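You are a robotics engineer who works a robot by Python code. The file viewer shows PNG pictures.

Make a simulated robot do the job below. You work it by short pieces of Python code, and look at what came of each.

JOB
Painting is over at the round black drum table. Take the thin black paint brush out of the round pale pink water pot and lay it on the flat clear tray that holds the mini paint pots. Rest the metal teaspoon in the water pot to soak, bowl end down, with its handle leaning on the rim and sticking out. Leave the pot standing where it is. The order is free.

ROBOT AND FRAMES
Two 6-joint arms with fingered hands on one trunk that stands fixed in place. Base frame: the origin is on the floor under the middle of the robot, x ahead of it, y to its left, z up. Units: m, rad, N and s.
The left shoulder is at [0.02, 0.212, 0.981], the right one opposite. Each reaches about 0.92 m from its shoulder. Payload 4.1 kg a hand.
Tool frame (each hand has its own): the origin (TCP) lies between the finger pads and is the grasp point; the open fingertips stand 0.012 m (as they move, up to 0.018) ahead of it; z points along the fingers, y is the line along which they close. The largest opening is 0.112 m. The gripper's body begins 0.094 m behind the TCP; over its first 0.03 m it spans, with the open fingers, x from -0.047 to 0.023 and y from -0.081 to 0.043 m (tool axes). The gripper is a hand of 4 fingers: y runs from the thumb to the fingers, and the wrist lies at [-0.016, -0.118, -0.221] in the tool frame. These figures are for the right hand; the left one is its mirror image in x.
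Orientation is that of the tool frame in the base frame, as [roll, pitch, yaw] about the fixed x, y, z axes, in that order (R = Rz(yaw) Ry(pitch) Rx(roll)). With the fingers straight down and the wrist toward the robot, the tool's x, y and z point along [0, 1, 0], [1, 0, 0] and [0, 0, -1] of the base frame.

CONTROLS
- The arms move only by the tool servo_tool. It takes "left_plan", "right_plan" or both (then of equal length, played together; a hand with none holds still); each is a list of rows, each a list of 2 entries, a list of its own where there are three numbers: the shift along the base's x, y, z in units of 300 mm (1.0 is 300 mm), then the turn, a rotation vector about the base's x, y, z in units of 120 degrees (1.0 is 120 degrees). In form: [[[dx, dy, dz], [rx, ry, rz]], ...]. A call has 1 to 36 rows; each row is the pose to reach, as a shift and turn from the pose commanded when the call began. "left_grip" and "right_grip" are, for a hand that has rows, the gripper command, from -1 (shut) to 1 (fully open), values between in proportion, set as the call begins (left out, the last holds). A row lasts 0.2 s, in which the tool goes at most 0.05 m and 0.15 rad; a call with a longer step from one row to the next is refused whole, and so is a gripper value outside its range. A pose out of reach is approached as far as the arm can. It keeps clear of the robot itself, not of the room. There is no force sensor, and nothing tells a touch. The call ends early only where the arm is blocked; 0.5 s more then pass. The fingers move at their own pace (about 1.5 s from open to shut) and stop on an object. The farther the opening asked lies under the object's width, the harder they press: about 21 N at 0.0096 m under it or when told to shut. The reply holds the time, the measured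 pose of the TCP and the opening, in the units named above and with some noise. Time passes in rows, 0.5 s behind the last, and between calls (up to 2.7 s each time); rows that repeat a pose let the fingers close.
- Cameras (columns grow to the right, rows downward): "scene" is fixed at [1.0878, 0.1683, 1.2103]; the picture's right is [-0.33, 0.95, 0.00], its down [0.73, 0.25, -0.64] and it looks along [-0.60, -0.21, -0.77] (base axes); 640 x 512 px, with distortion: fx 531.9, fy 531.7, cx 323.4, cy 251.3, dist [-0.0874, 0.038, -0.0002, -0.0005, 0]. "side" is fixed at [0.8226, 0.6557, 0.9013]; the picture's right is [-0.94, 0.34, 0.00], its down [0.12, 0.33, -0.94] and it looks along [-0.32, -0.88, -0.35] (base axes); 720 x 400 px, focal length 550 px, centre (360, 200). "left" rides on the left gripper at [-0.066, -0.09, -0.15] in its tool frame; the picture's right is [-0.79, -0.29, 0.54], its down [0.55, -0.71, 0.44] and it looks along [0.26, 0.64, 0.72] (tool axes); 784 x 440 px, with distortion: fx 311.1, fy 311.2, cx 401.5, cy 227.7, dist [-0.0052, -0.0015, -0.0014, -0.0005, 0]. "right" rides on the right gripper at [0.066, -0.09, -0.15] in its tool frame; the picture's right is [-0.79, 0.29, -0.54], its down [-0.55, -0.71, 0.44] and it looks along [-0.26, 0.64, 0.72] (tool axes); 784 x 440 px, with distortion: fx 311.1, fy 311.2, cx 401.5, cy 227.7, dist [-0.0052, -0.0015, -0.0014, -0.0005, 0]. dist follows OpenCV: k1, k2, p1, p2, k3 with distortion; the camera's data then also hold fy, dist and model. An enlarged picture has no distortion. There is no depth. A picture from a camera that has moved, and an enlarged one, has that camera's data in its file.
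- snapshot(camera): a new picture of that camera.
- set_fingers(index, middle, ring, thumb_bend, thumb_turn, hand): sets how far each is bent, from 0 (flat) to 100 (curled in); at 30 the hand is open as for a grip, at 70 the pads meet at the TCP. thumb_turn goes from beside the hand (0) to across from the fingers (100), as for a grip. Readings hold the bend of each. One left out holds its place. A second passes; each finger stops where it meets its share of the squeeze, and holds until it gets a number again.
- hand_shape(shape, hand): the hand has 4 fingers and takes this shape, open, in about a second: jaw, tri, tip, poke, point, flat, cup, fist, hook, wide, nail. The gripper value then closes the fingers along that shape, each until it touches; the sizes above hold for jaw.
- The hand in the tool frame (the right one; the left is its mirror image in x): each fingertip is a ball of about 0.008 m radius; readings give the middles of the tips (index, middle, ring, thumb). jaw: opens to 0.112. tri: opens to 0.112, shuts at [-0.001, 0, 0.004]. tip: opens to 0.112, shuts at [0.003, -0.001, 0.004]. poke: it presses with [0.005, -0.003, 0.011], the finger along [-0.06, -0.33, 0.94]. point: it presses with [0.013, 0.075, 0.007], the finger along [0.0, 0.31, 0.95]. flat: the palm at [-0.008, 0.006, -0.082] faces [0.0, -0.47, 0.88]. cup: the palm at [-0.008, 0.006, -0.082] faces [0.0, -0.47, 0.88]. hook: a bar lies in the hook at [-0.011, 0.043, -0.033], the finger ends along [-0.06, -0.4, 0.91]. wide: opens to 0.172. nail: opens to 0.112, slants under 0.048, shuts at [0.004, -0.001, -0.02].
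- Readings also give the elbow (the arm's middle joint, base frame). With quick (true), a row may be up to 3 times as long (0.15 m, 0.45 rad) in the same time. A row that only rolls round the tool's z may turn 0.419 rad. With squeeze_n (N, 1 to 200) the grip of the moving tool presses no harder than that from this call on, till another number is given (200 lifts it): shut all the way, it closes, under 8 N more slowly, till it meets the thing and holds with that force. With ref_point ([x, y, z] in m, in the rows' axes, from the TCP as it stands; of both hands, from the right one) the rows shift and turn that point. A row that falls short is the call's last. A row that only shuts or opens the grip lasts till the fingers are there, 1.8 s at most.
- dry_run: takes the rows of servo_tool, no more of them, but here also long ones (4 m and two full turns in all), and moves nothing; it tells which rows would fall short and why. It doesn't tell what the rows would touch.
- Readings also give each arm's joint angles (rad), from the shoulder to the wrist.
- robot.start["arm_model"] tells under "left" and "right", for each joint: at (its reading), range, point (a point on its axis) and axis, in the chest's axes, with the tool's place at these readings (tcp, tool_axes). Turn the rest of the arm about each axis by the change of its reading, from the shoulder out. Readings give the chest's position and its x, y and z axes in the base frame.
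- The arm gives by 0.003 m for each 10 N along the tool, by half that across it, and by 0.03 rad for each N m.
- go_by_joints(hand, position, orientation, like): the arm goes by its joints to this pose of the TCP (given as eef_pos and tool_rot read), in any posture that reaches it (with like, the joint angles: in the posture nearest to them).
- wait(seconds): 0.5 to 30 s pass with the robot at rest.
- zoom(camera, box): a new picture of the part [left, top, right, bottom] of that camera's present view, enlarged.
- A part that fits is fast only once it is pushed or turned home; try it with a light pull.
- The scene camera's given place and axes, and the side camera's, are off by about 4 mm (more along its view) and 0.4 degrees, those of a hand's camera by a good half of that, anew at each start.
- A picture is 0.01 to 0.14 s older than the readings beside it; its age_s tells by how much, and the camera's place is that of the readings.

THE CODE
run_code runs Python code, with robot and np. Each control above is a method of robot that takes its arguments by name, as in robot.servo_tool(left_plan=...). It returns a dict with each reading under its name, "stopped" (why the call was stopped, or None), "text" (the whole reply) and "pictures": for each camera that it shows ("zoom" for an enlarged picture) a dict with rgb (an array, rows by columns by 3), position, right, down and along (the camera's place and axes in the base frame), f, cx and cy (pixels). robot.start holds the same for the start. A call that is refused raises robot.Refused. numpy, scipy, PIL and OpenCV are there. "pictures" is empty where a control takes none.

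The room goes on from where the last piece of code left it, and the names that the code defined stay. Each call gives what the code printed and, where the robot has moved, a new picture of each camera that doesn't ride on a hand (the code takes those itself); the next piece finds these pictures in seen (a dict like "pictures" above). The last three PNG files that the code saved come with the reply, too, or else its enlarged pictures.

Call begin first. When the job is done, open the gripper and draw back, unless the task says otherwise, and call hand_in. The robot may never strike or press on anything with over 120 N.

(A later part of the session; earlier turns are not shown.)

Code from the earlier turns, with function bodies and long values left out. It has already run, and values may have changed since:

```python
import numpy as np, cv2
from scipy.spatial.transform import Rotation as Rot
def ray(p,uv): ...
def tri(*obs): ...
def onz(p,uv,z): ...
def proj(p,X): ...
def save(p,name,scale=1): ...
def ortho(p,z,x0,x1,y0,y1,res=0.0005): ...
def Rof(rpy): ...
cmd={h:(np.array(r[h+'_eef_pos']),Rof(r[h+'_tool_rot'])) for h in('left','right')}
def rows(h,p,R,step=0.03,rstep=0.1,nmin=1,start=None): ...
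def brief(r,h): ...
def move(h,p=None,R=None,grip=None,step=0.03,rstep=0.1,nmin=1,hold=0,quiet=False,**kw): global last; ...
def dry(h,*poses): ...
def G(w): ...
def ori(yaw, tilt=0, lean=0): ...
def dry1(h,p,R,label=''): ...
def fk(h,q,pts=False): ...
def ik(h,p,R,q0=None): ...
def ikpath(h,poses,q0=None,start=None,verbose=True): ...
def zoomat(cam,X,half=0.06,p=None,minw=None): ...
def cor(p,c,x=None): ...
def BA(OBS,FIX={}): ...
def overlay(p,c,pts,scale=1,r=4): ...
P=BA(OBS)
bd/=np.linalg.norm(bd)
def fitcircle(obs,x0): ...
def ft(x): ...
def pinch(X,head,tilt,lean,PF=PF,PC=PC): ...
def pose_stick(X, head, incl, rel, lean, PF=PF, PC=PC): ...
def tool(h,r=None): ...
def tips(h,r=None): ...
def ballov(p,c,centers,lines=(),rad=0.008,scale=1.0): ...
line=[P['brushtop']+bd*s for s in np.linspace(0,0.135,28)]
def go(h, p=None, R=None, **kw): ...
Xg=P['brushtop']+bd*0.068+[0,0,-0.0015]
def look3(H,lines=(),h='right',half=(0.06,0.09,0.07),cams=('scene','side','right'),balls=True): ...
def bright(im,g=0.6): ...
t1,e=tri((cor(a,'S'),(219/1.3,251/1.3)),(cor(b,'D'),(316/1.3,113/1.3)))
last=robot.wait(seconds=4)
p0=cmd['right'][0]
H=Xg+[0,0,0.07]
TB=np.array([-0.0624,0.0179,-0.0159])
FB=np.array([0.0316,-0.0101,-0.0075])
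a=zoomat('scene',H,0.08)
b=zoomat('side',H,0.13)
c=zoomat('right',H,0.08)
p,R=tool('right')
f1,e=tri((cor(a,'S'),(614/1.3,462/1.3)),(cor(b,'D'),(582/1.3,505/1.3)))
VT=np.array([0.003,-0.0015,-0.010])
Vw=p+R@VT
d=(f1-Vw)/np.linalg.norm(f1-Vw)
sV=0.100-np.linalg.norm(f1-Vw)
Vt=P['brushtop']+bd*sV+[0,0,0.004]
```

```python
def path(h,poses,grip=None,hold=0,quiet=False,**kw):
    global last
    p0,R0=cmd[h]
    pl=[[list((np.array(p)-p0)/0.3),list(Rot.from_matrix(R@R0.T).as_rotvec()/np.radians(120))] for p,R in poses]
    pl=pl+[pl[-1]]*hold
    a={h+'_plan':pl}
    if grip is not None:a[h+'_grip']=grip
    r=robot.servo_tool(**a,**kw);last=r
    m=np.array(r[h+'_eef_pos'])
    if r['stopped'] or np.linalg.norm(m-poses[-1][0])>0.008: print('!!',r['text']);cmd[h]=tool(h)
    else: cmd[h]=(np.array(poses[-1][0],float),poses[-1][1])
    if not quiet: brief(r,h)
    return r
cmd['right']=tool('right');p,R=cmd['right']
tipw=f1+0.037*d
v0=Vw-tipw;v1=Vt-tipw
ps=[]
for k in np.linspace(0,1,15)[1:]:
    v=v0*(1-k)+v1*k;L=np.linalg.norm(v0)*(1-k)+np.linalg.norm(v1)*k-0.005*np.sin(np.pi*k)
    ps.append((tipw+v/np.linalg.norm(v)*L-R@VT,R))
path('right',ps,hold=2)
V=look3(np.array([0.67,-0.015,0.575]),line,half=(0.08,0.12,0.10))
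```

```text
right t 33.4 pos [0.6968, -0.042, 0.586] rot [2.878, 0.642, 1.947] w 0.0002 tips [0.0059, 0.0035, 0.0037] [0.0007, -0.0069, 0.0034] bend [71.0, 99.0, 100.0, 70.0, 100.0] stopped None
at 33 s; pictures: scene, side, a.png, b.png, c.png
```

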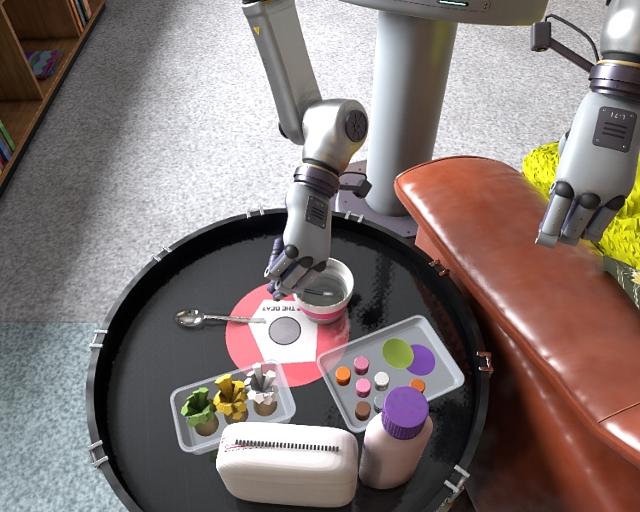

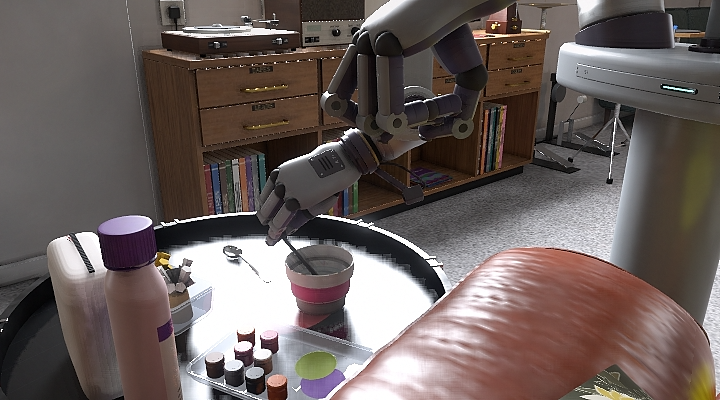

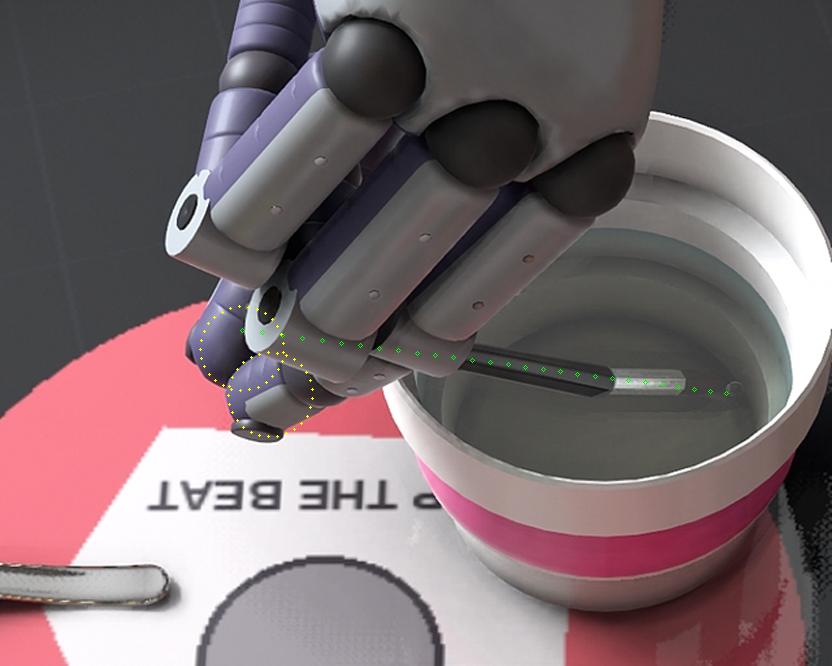

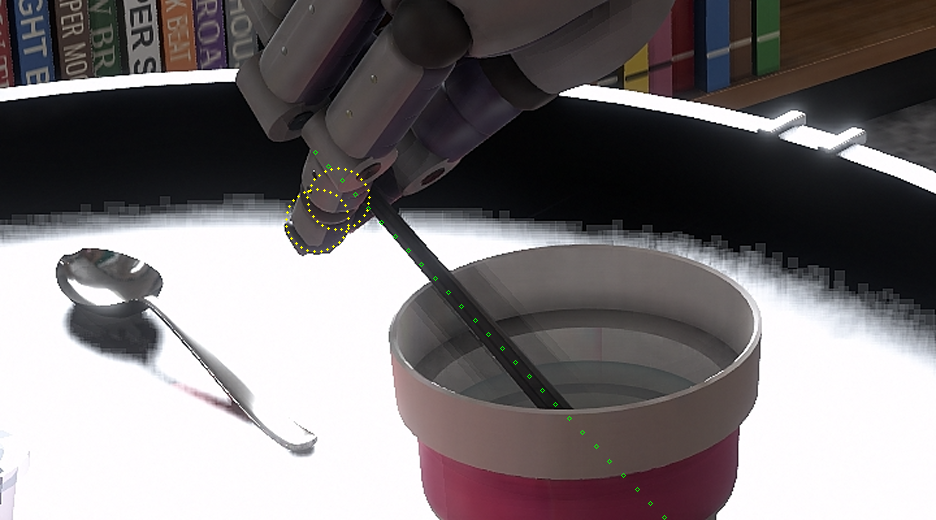

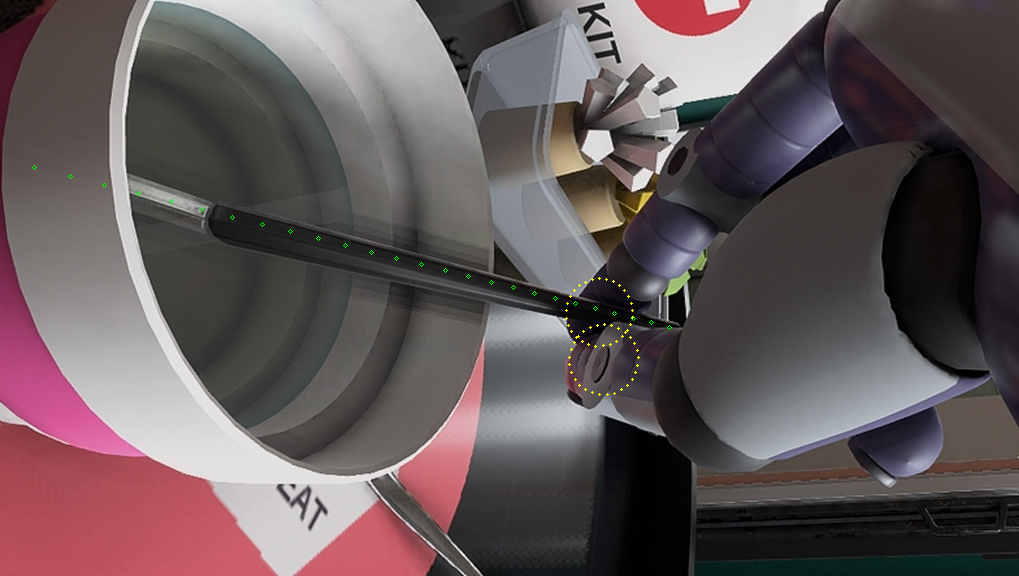

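```python
move('right',grip=G(0.02),hold=4)
p,R=cmd['right']
move('right',p-R[:,2]*0.02+[0,0,0.04],step=0.01,hold=1)
V=look3(np.array([0.67,-0.015,0.59]),line,half=(0.08,0.12,0.12))
```

```text
right t 35.2 pos [0.6967, -0.0418, 0.586] rot [2.876, 0.642, 1.945] w 0.0197 tips [0.0078, 0.0174, 0.0058] [-0.0001, -0.0179, 0.0035] bend [63.0, 91.0, 94.0, 62.0, 100.0] stopped None
right t 36.8 pos [0.6889, -0.0336, 0.6419] rot [2.876, 0.642, 1.945] w 0.0197 tips [0.0078, 0.0174, 0.0058] [-0.0001, -0.0179, 0.0035] bend [63.0, 91.0, 94.0, 62.0, 100.0] stopped None
at 37 s; pictures: scene, side, a.png, b.png, c.png
```

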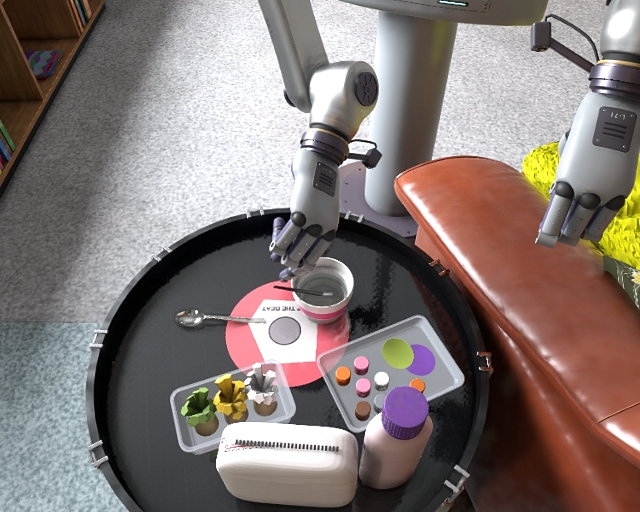

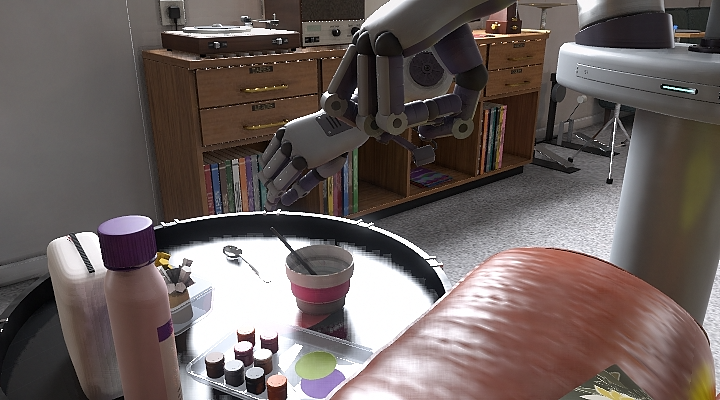

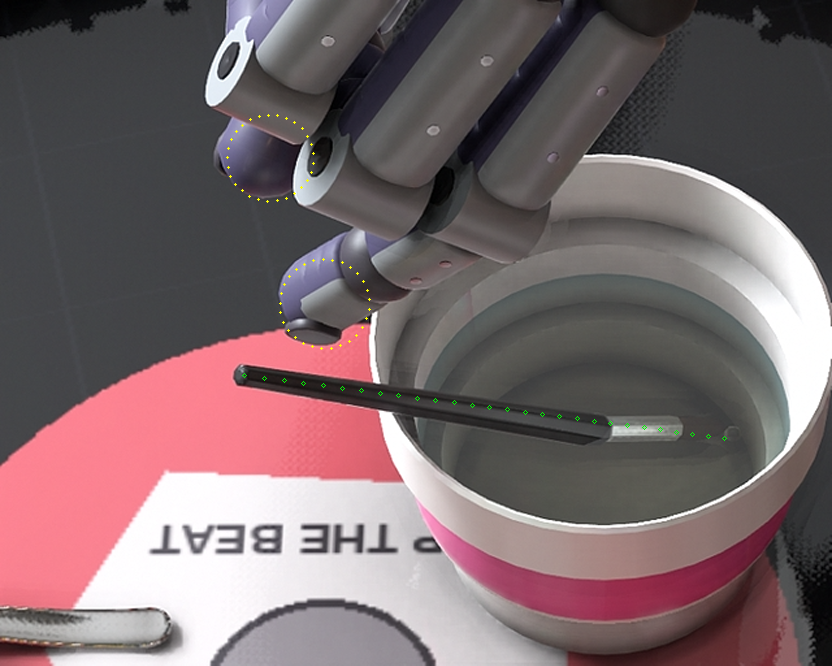

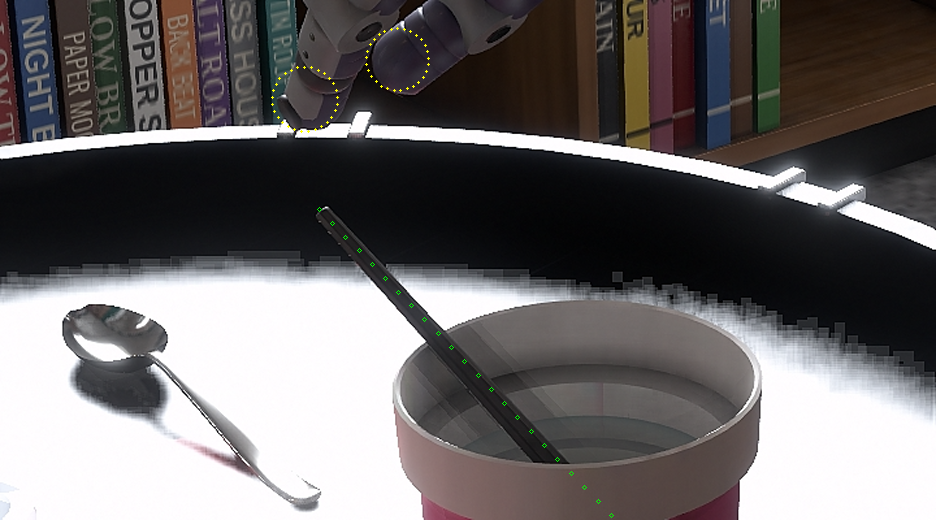

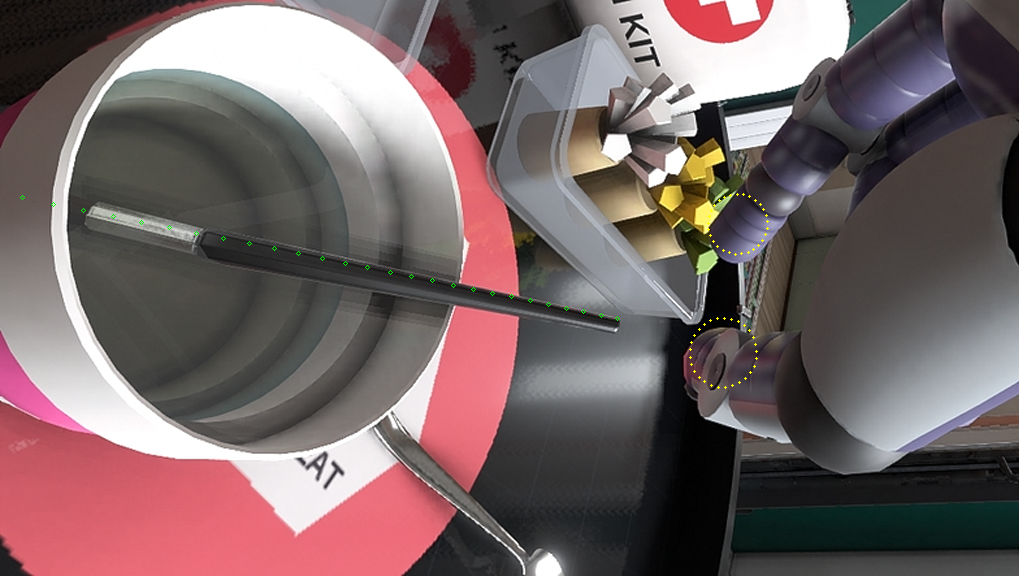

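```python
def tipzoom(h='left',cam='side',c='D',half=0.03):
    T=tips(h)[[0,3]];z=zoomat(cam,T.mean(0),half);z['rgb']=bright(z['rgb'],0.55);return ballov(z,c,T)
ims=[]
cmd['left']=tool('left')
for w in(0.008,-1):
    move('left',grip=G(w) if w>0 else -1,hold=4);ims.append(np.hstack([tipzoom()[:400,:720],tipzoom('left','left','L')[:400,:720]]))
save(np.vstack(ims),'a.png')
move('left',grip=G(0.03),hold=3)
last=robot.hand_shape(shape='tip',hand='left');ims=[]
for w in(0.008,-1):
    move('left',grip=G(w) if w>0 else -1,hold=8);ims.append(np.hstack([tipzoom()[:400,:720],tipzoom('left','left','L')[:400,:720]]))
save(np.vstack(ims),'b.png')
```

```text
left t 38.6 pos [0.6437, 0.2784, 0.7812] rot [-3.13, 0.014, 1.561] w 0.0088 tips [-0.0084, 0.0106, -0.0198] [-0.0016, -0.0133, -0.0214] bend [76.0, 91.0, 94.0, 50.0, 100.0] stopped None
left t 40.5 pos [0.6437, 0.2784, 0.7812] rot [-3.13, 0.014, 1.561] w 0.0 tips [-0.0074, 0.0004, -0.0212] [-0.0004, -0.007, -0.0208] bend [80.0, 97.0, 99.0, 100.0, 100.0] stopped None
left t 42.1 pos [0.6437, 0.2784, 0.7812] rot [-3.13, 0.014, 1.561] w 0.03 tips [-0.0095, 0.0218, -0.0192] [-0.0006, -0.0238, -0.0214] bend [71.0, 91.0, 94.0, 50.0, 100.0] stopped None
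left t 46.8 pos [0.6437, 0.2784, 0.7812] rot [-3.13, 0.014, 1.561] w 0.0077 tips [-0.0064, 0.0114, 0.0057] [0.0002, -0.015, 0.0044] bend [67.0, 91.0, 94.0, 67.0, 100.0] stopped None
left t 49.3 pos [0.6437, 0.2784, 0.7812] rot [-3.13, 0.014, 1.561] w 0.0 tips [-0.006, 0.0005, 0.0045] [0.001, -0.0068, 0.0035] bend [71.0, 92.0, 100.0, 70.0, 100.0] stopped None
at 51 s; pictures: scene, side, a.png, b.png
```

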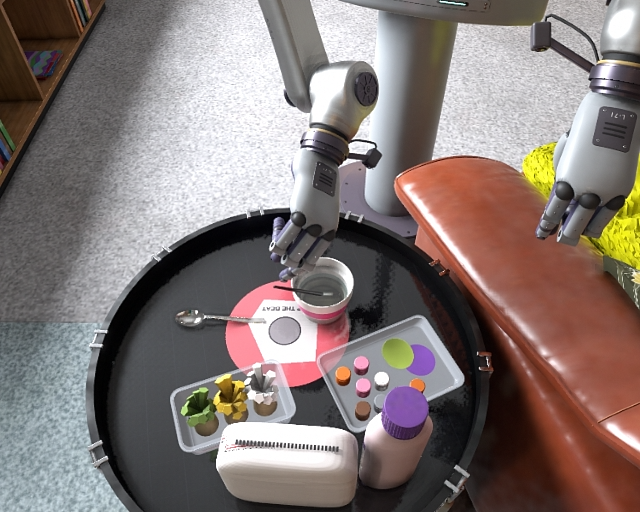

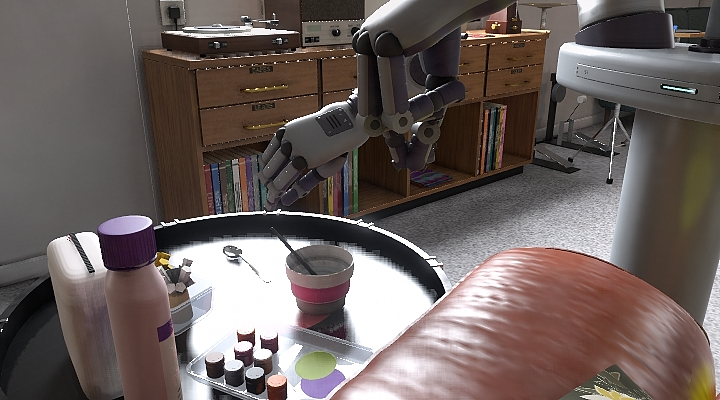

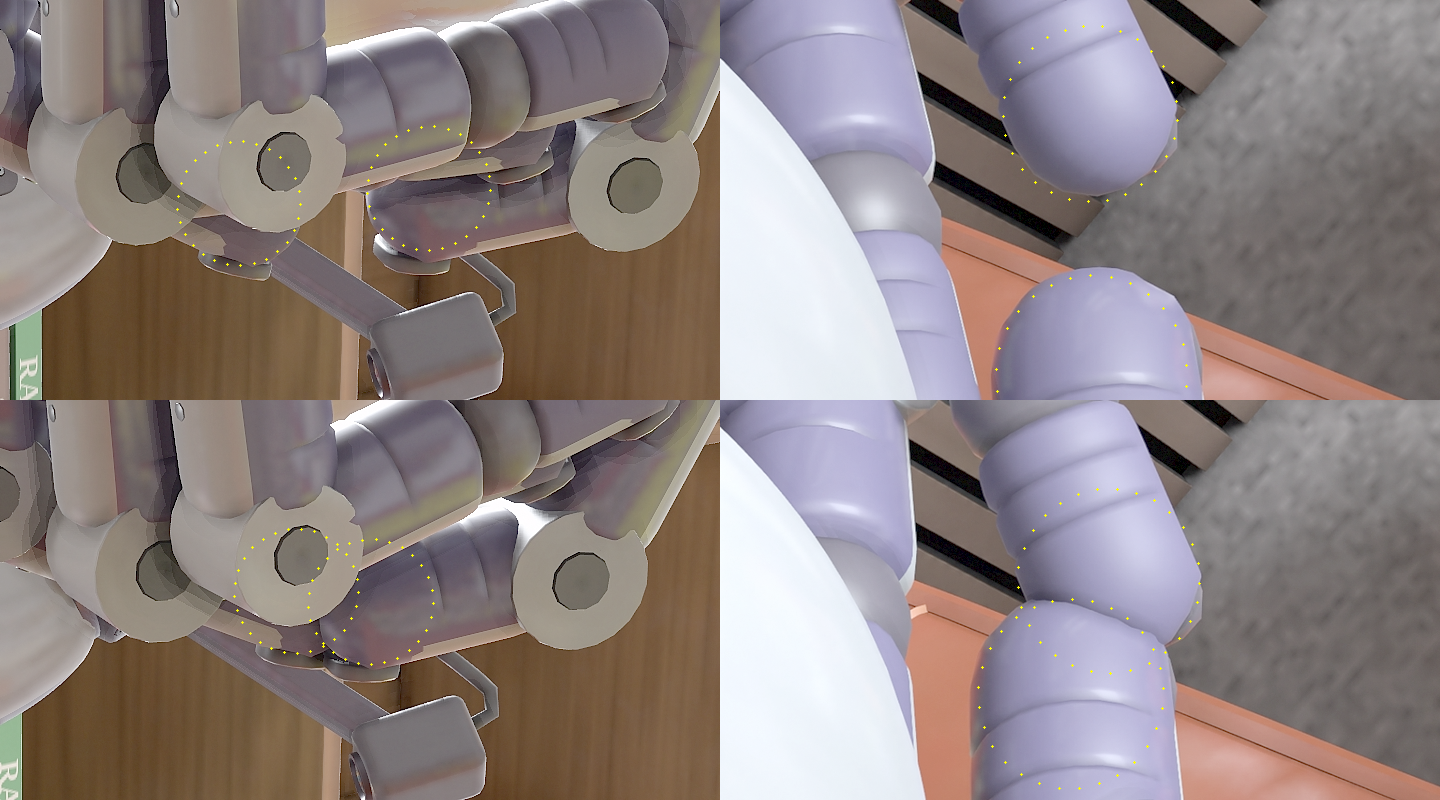

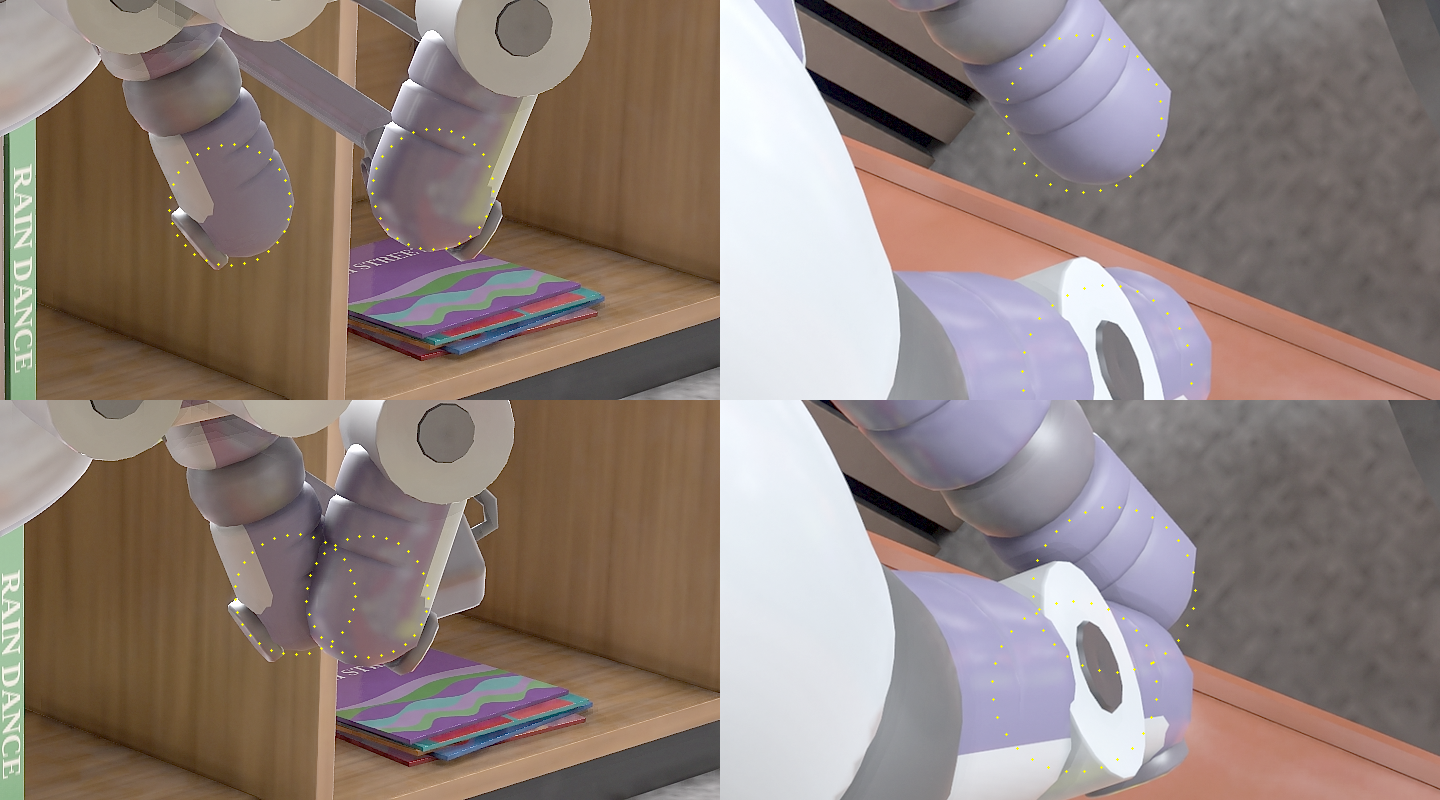

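```python
move('left',grip=G(0.05),hold=2,quiet=True)
def fitline(obs,sc=1.3):
    N=[];Dd=[]
    for c,p,u1,u2 in obs:
        q=cor(p,c);o,d1=ray(q,(np.array(u1)+0.5)/sc-0.5);_,d2=ray(q,(np.array(u2)+0.5)/sc-0.5);n=np.cross(d1,d2);n/=np.linalg.norm(n);N.append(n);Dd.append(n@o)
    N=np.array(N);d=np.linalg.svd(N)[2][-1]
    return N,np.array(Dd),d
def dark_center(p,c,X,dirv,w=0.006):
    q=cor(p,c);u0=proj(q,X)[0];u1=proj(q,X+dirv*0.002)[0];t=(u1-u0)/np.linalg.norm(u1-u0);n=np.array([-t[1],t[0]])
    px=q['f']/((X-q['position'])@q['along']);ss=np.linspace(-w,w,121)
    g=np.asarray(p['rgb']).astype(np.float32).mean(2)
    pr=np.mean([cv2.remap(g,(u0[0]+k*t[0]+ss*px*n[0]).astype(np.float32)[None],(u0[1]+k*t[1]+ss*px*n[1]).astype(np.float32)[None],cv2.INTER_LINEAR)[0] for k in range(-4,5)],0)
    gr=np.gradient(pr)
    i0=np.argmin(gr[:70]);i1=50+np.argmax(gr[50:])
    return u0+n*px*(ss[i0]+ss[i1])/2,ss[i0],ss[i1]
for s in(0.01,0.02,0.03,0.055,0.065,0.075):
    X=P['brushtop']+bd*s;N=[];Dd=[];info=[]
    for c in 'SDR':
        uv,a0,a1=dark_center(V[c],c,X,bd);o,d=ray(cor(V[c],c),uv);n=np.cross(d,bd);n/=np.linalg.norm(n);N.append(n);Dd.append(n@(o-X));info.append((c,round(a0*1e3,1),round(a1*1e3,1)))
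    e1=np.array([bd[1],-bd[0],0]);e1/=np.linalg.norm(e1);e2=np.cross(e1,bd);N=np.array(N)@np.stack([e1,e2],1)
    sol=np.linalg.lstsq(N,Dd,rcond=None)[0];print(s,info,'lateral,up mm',sol*1e3,'res',(N@sol-Dd)*1e3)
print(e1,e2)
```

```text
0.01 [('S', np.float64(-1.9), np.float64(2.4)), ('D', np.float64(-1.2), np.float64(1.1)), ('R', np.float64(-2.9), np.float64(0.0))] lateral,up mm [-1.0923 -1.0962] res [-0.1825  0.1795  0.008 ]
0.02 [('S', np.float64(-1.9), np.float64(2.7)), ('D', np.float64(-1.1), np.float64(2.9)), ('R', np.float64(-2.8), np.float64(0.1))] lateral,up mm [-0.8316 -1.5983] res [ 0.2135 -0.2101 -0.0091]
0.03 [('S', np.float64(-1.8), np.float64(3.0)), ('D', np.float64(-1.8), np.float64(3.2)), ('R', np.float64(-4.8), np.float64(0.5))] lateral,up mm [-1.4528 -2.1469] res [-0.0041  0.004   0.0002]
0.055 [('S', np.float64(-1.6), np.float64(3.9)), ('D', np.float64(-1.7), np.float64(4.0)), ('R', np.float64(-4.9), np.float64(0.8))] lateral,up mm [-1.1956 -2.5844] res [-0.0588  0.0578  0.0026]
0.065 [('S', np.float64(-0.5), np.float64(4.2)), ('D', np.float64(-0.4), np.float64(4.4)), ('R', np.float64(-5.1), np.float64(1.0))] lateral,up mm [-0.9237 -3.3761] res [ 0.0061 -0.006  -0.0003]
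0.075 [('S', np.float64(-0.3), np.float64(4.6)), ('D', np.float64(-1.5), np.float64(4.8)), ('R', np.float64(-5.3), np.float64(1.2))] lateral,up mm [-0.9211 -3.3388] res [-0.32    0.3144  0.0144]
[0.7037 0.7105 0.    ] [-0.4522  0.4478  0.7713]
at 55 s; pictures: scene, side
```

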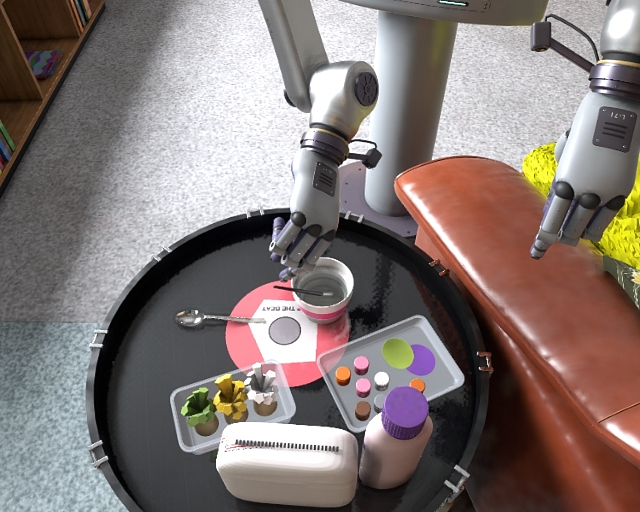

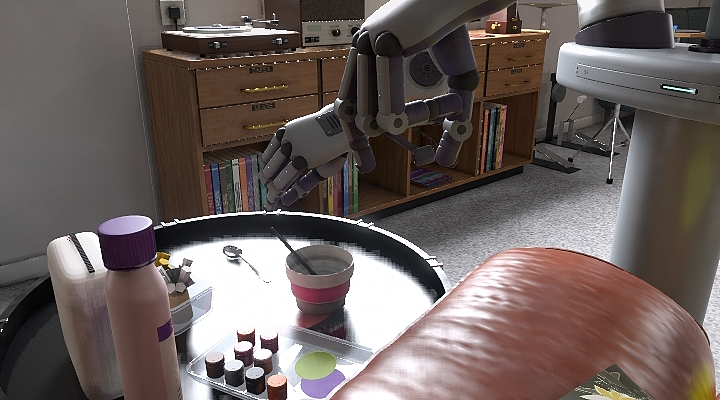

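```python
def baxis(s): return P['brushtop']+bd*s+e1*-0.001+e2*(-0.001-0.027*s)
line=[baxis(s) for s in np.linspace(0,0.135,28)]
Xg=baxis(0.066)
pg,Rg=pose_stick(Xg,135.3,40.5,0,-2,PC=np.array([0.0033,-0.0015,0.0062]));print(Xg,pg)
go('right',pg+[0,0,0.055],Rg,grip=G(0.016),step=0.015)
go('right',pg+[0,0,0.015],Rg,step=0.008,hold=1)
go('right',pg,Rg,step=0.005,hold=2)
go('right',pg,Rg,hold=1)
move('right',grip=G(0.009),hold=4)
def rel_brush():
    T=tips('right')[[0,3]]
    for t in T: print('  tip rel brush (along,lat,up) mm',np.array([(t-Xg)@bd,(t-Xg)@e1,(t-Xg)@e2])*1e3)
rel_brush()
V=look3(Xg,line,half=(0.05,0.08,0.04))
```

```text
[ 0.6626 -0.0088  0.5529] [ 0.6619 -0.0077  0.56  ]
right t 56.3 pos [0.6618, -0.0077, 0.6154] rot [2.86, 0.657, 1.952] w 0.018 tips [0.0067, 0.0139, 0.0043] [-0.0003, -0.0158, 0.0036] bend [66.0, 92.0, 94.0, 64.0, 100.0] stopped None
right t 57.9 pos [0.661, -0.0064, 0.5756] rot [2.862, 0.657, 1.954] w 0.019 tips [0.0068, 0.0152, 0.0037] [0.0002, -0.0174, 0.003] bend [65.0, 91.0, 94.0, 63.0, 100.0] stopped None
right t 59.5 pos [0.6619, -0.0081, 0.5597] rot [2.852, 0.658, 1.956] w 0.0168 tips [0.0068, 0.0152, 0.0037] [-0.0001, -0.017, 0.0034] bend [65.0, 91.0, 94.0, 65.0, 100.0] stopped None
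right t 59.9 pos [0.6612, -0.0091, 0.5599] rot [2.851, 0.659, 1.946] w 0.0165 tips [0.0068, 0.0152, 0.0037] [-0.0001, -0.017, 0.0034] bend [65.0, 91.0, 94.0, 65.0, 100.0] stopped None
right t 61.3 pos [0.6612, -0.0093, 0.5596] rot [2.851, 0.659, 1.946] w 0.0071 tips [0.0073, 0.0112, 0.005] [0.001, -0.0141, 0.004] bend [67.0, 91.0, 94.0, 67.0, 100.0] stopped None
  tip rel brush (along,lat,up) mm [-0.4674 11.6958  0.8211]
  tip rel brush (along,lat,up) mm [  1.6367 -14.3093   1.1105]
at 61 s; pictures: scene, side, a.png, b.png, c.png
```

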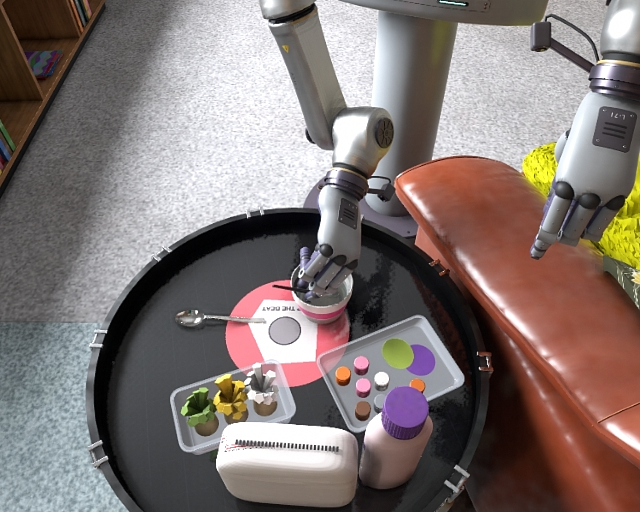

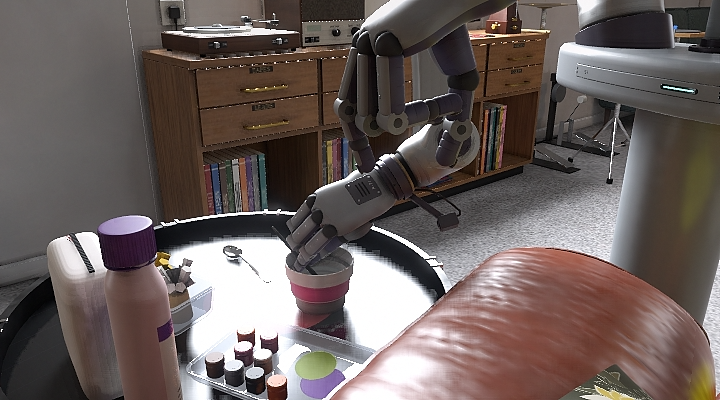

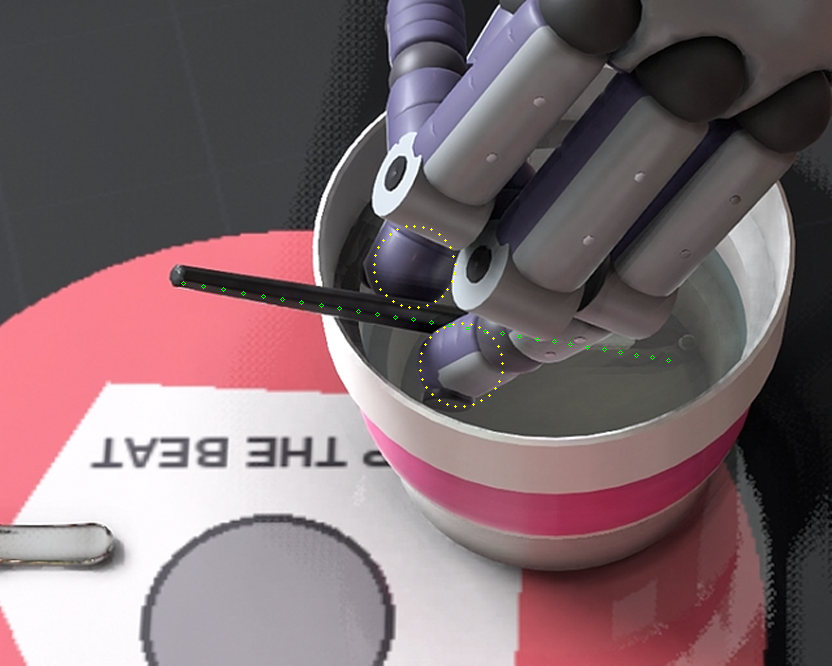

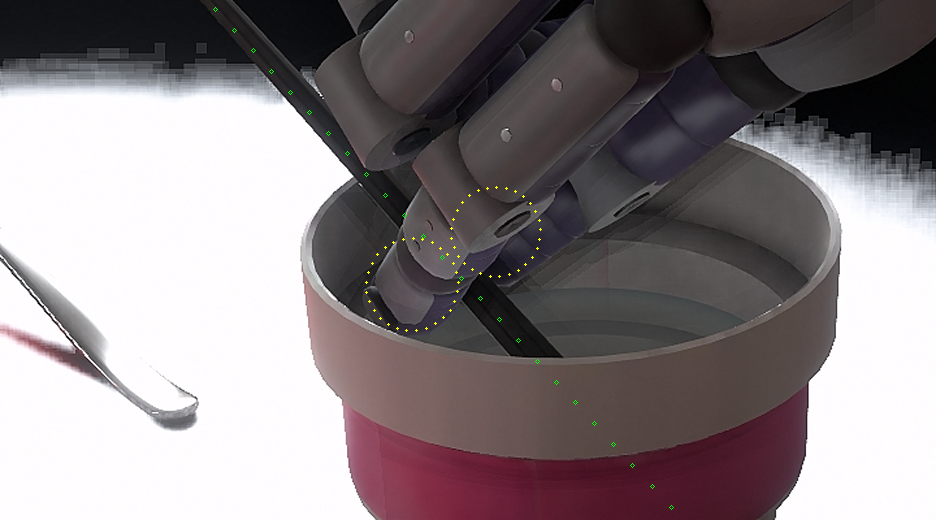

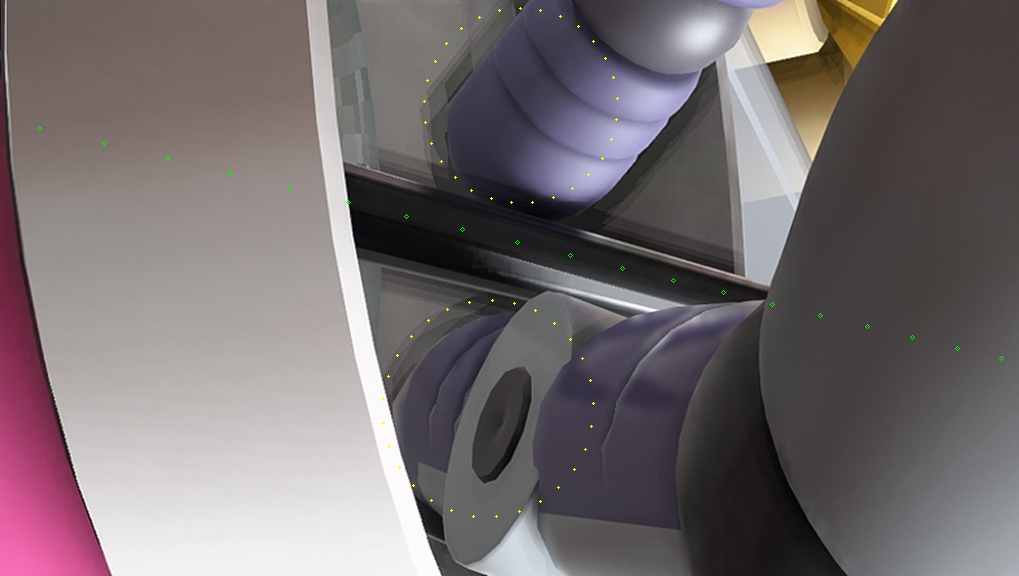

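```python
def off(V,s,cs='SD'):
    X=baxis(s);N=[];Dd=[];info=[]
    for c in cs:
        uv,a0,a1=dark_center(V[c],c,X,bd,0.007);o,d=ray(cor(V[c],c),uv);n=np.cross(d,bd);n/=np.linalg.norm(n);N.append(n);Dd.append(n@(o-X));info.append((c,float(round(a0*1e3,1)),float(round(a1*1e3,1))))
    N=np.array(N)@np.stack([e1,e2],1)
    sol=np.linalg.lstsq(N,Dd,rcond=None)[0];print(s,info,'lateral,up mm',sol*1e3,'N',N.ravel())
for s in(0.015,0.025,0.05): off(V,s)
off(V,0.078,'DR')
r=robot.wait(seconds=0.5);last=r;brief(r,'right');rel_brush()
```

```text
0.015 [('S', -3.4, 1.0), ('D', -3.2, 4.2)] lateral,up mm [-33.5273 -29.1715] N [ 0.6759 -0.737   0.6475 -0.762 ]
0.025 [('S', -3.5, 1.4), ('D', -3.4, 1.5)] lateral,up mm [-2.9761 -1.3114] N [ 0.6763 -0.7366  0.6463 -0.7631]
0.05 [('S', -2.6, 1.9), ('D', -6.8, 2.0)] lateral,up mm [34.0211 31.841 ] N [ 0.6778 -0.7352  0.6454 -0.7639]
0.078 [('D', -3.7, 2.7), ('R', -4.1, 2.2)] lateral,up mm [-0.9506 -0.1271] N [ 0.6478 -0.7618  0.9065  0.4221]
right t 61.8 pos [0.6612, -0.0093, 0.5596] rot [2.851, 0.659, 1.946] w 0.0071 tips [0.0073, 0.0112, 0.005] [0.001, -0.0141, 0.004] bend [67.0, 91.0, 94.0, 67.0, 100.0] stopped None
  tip rel brush (along,lat,up) mm [-0.4674 11.6958  0.8211]
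  tip rel brush (along,lat,up) mm [  1.6367 -14.3093   1.1105]
at 62 s; pictures: scene, side
```

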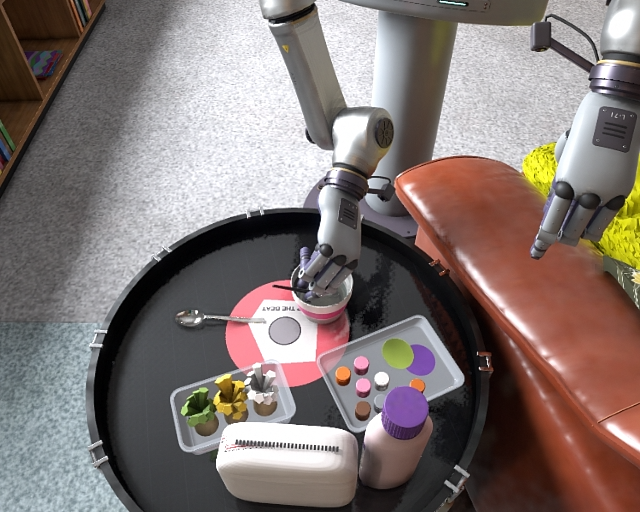

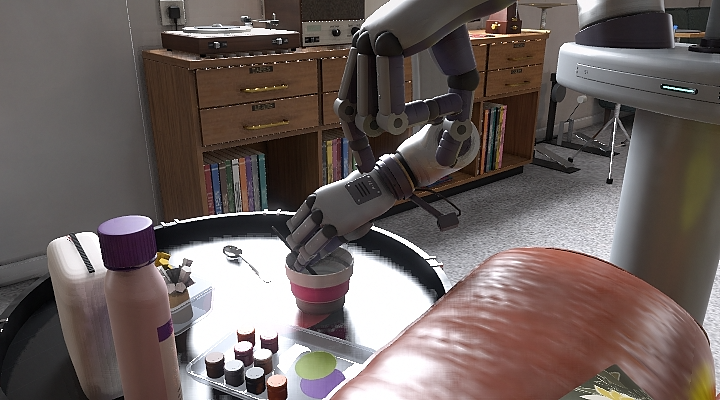

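```python
p,R=tool('right');cmd['right']=(p,R)
move('right',grip=G(0.003),hold=6,squeeze_n=5)
rel_brush()
V=look3(Xg,line,half=(0.05,0.08,0.04))
off(V,0.078,'DR');off(V,0.025,'SD')
```

```text
right t 63.7 pos [0.6612, -0.0093, 0.5596] rot [2.851, 0.659, 1.946] w 0.006 tips [0.0064, 0.0071, 0.004] [0.001, -0.0112, 0.0025] bend [71.0, 97.0, 100.0, 68.0, 100.0] stopped None
  tip rel brush (along,lat,up) mm [0.0059 7.4986 1.7041]
  tip rel brush (along,lat,up) mm [  0.7452 -11.6001   2.6996]
0.078 [('D', -4.4, 1.9), ('R', -4.8, 1.9)] lateral,up mm [-1.6832  0.2356] N [ 0.6471 -0.7624  0.9079  0.4192]
0.025 [('S', -4.6, 0.6), ('D', -4.2, 0.7)] lateral,up mm [-5.9237 -2.7406] N [ 0.6751 -0.7377  0.6455 -0.7638]
at 64 s; pictures: scene, side, a.png, b.png, c.png
```

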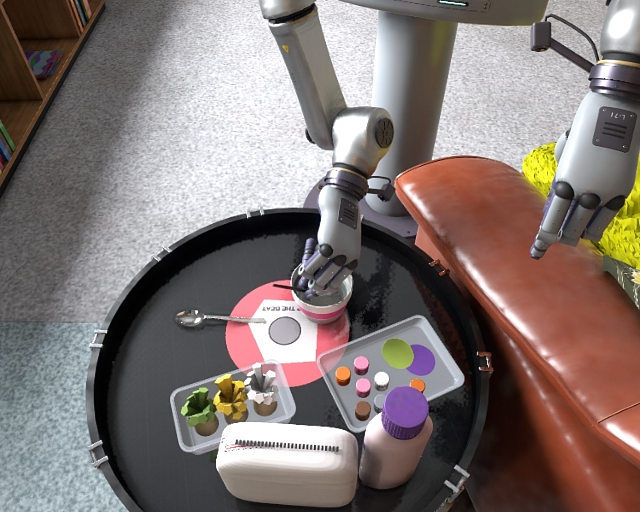

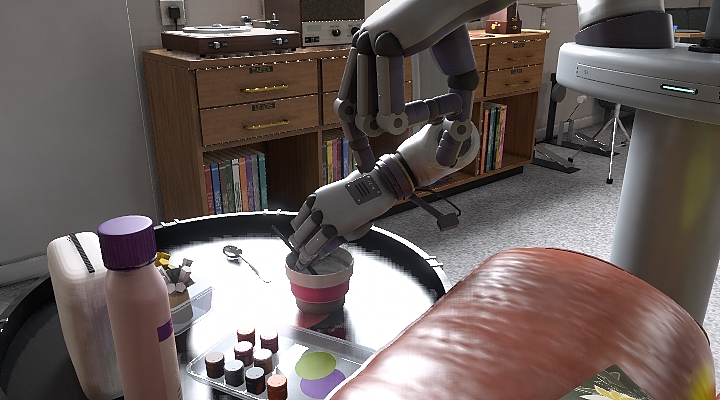

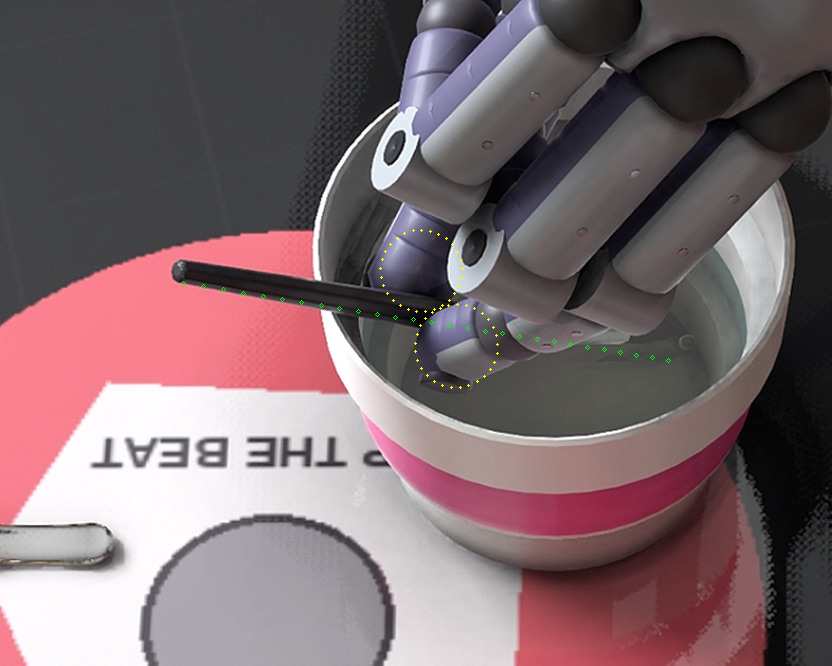

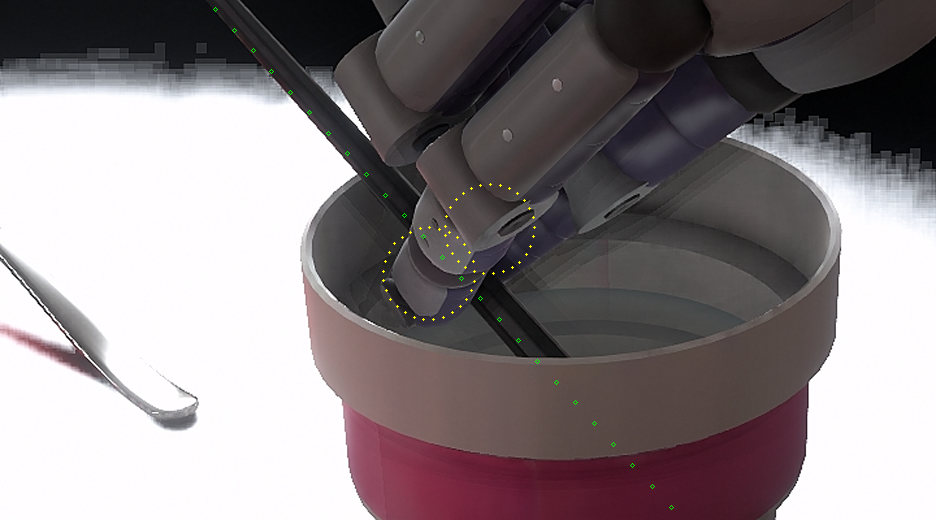

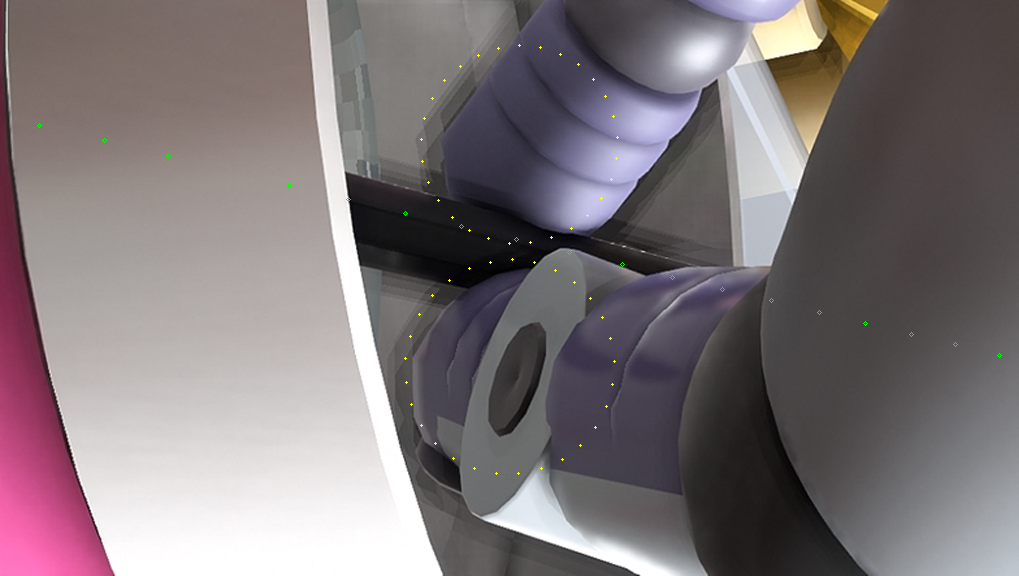

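```python
p,R=tool('right')
LT=[R.T@(X+e1*-0.0017+e2*0.0005-p) for X in line]
def lookb(half=(0.085,0.12,0.08)):
    p,R=tool('right');return look3(p+R@np.array([0.003,0,0.005]),[p+R@x for x in LT],half=half)
move('right',cmd['right'][0]+[0.003,-0.003,0.02],step=0.004,hold=2)
last=robot.wait(seconds=3);brief(last,'right')
V=lookb()
```

```text
right t 65.8 pos [0.6656, -0.0113, 0.5785] rot [2.851, 0.659, 1.946] w 0.0037 tips [0.0071, 0.0086, 0.0044] [0.001, -0.0112, 0.0025] bend [70.0, 98.0, 100.0, 69.0, 100.0] stopped None
right t 68.8 pos [0.6656, -0.0113, 0.5785] rot [2.851, 0.659, 1.946] w 0.0015 tips [0.0069, 0.0082, 0.0048] [0.0009, -0.0113, 0.0044] bend [69.0, 93.0, 95.0, 69.0, 100.0] stopped None
at 69 s; pictures: scene, side, a.png, b.png, c.png
```

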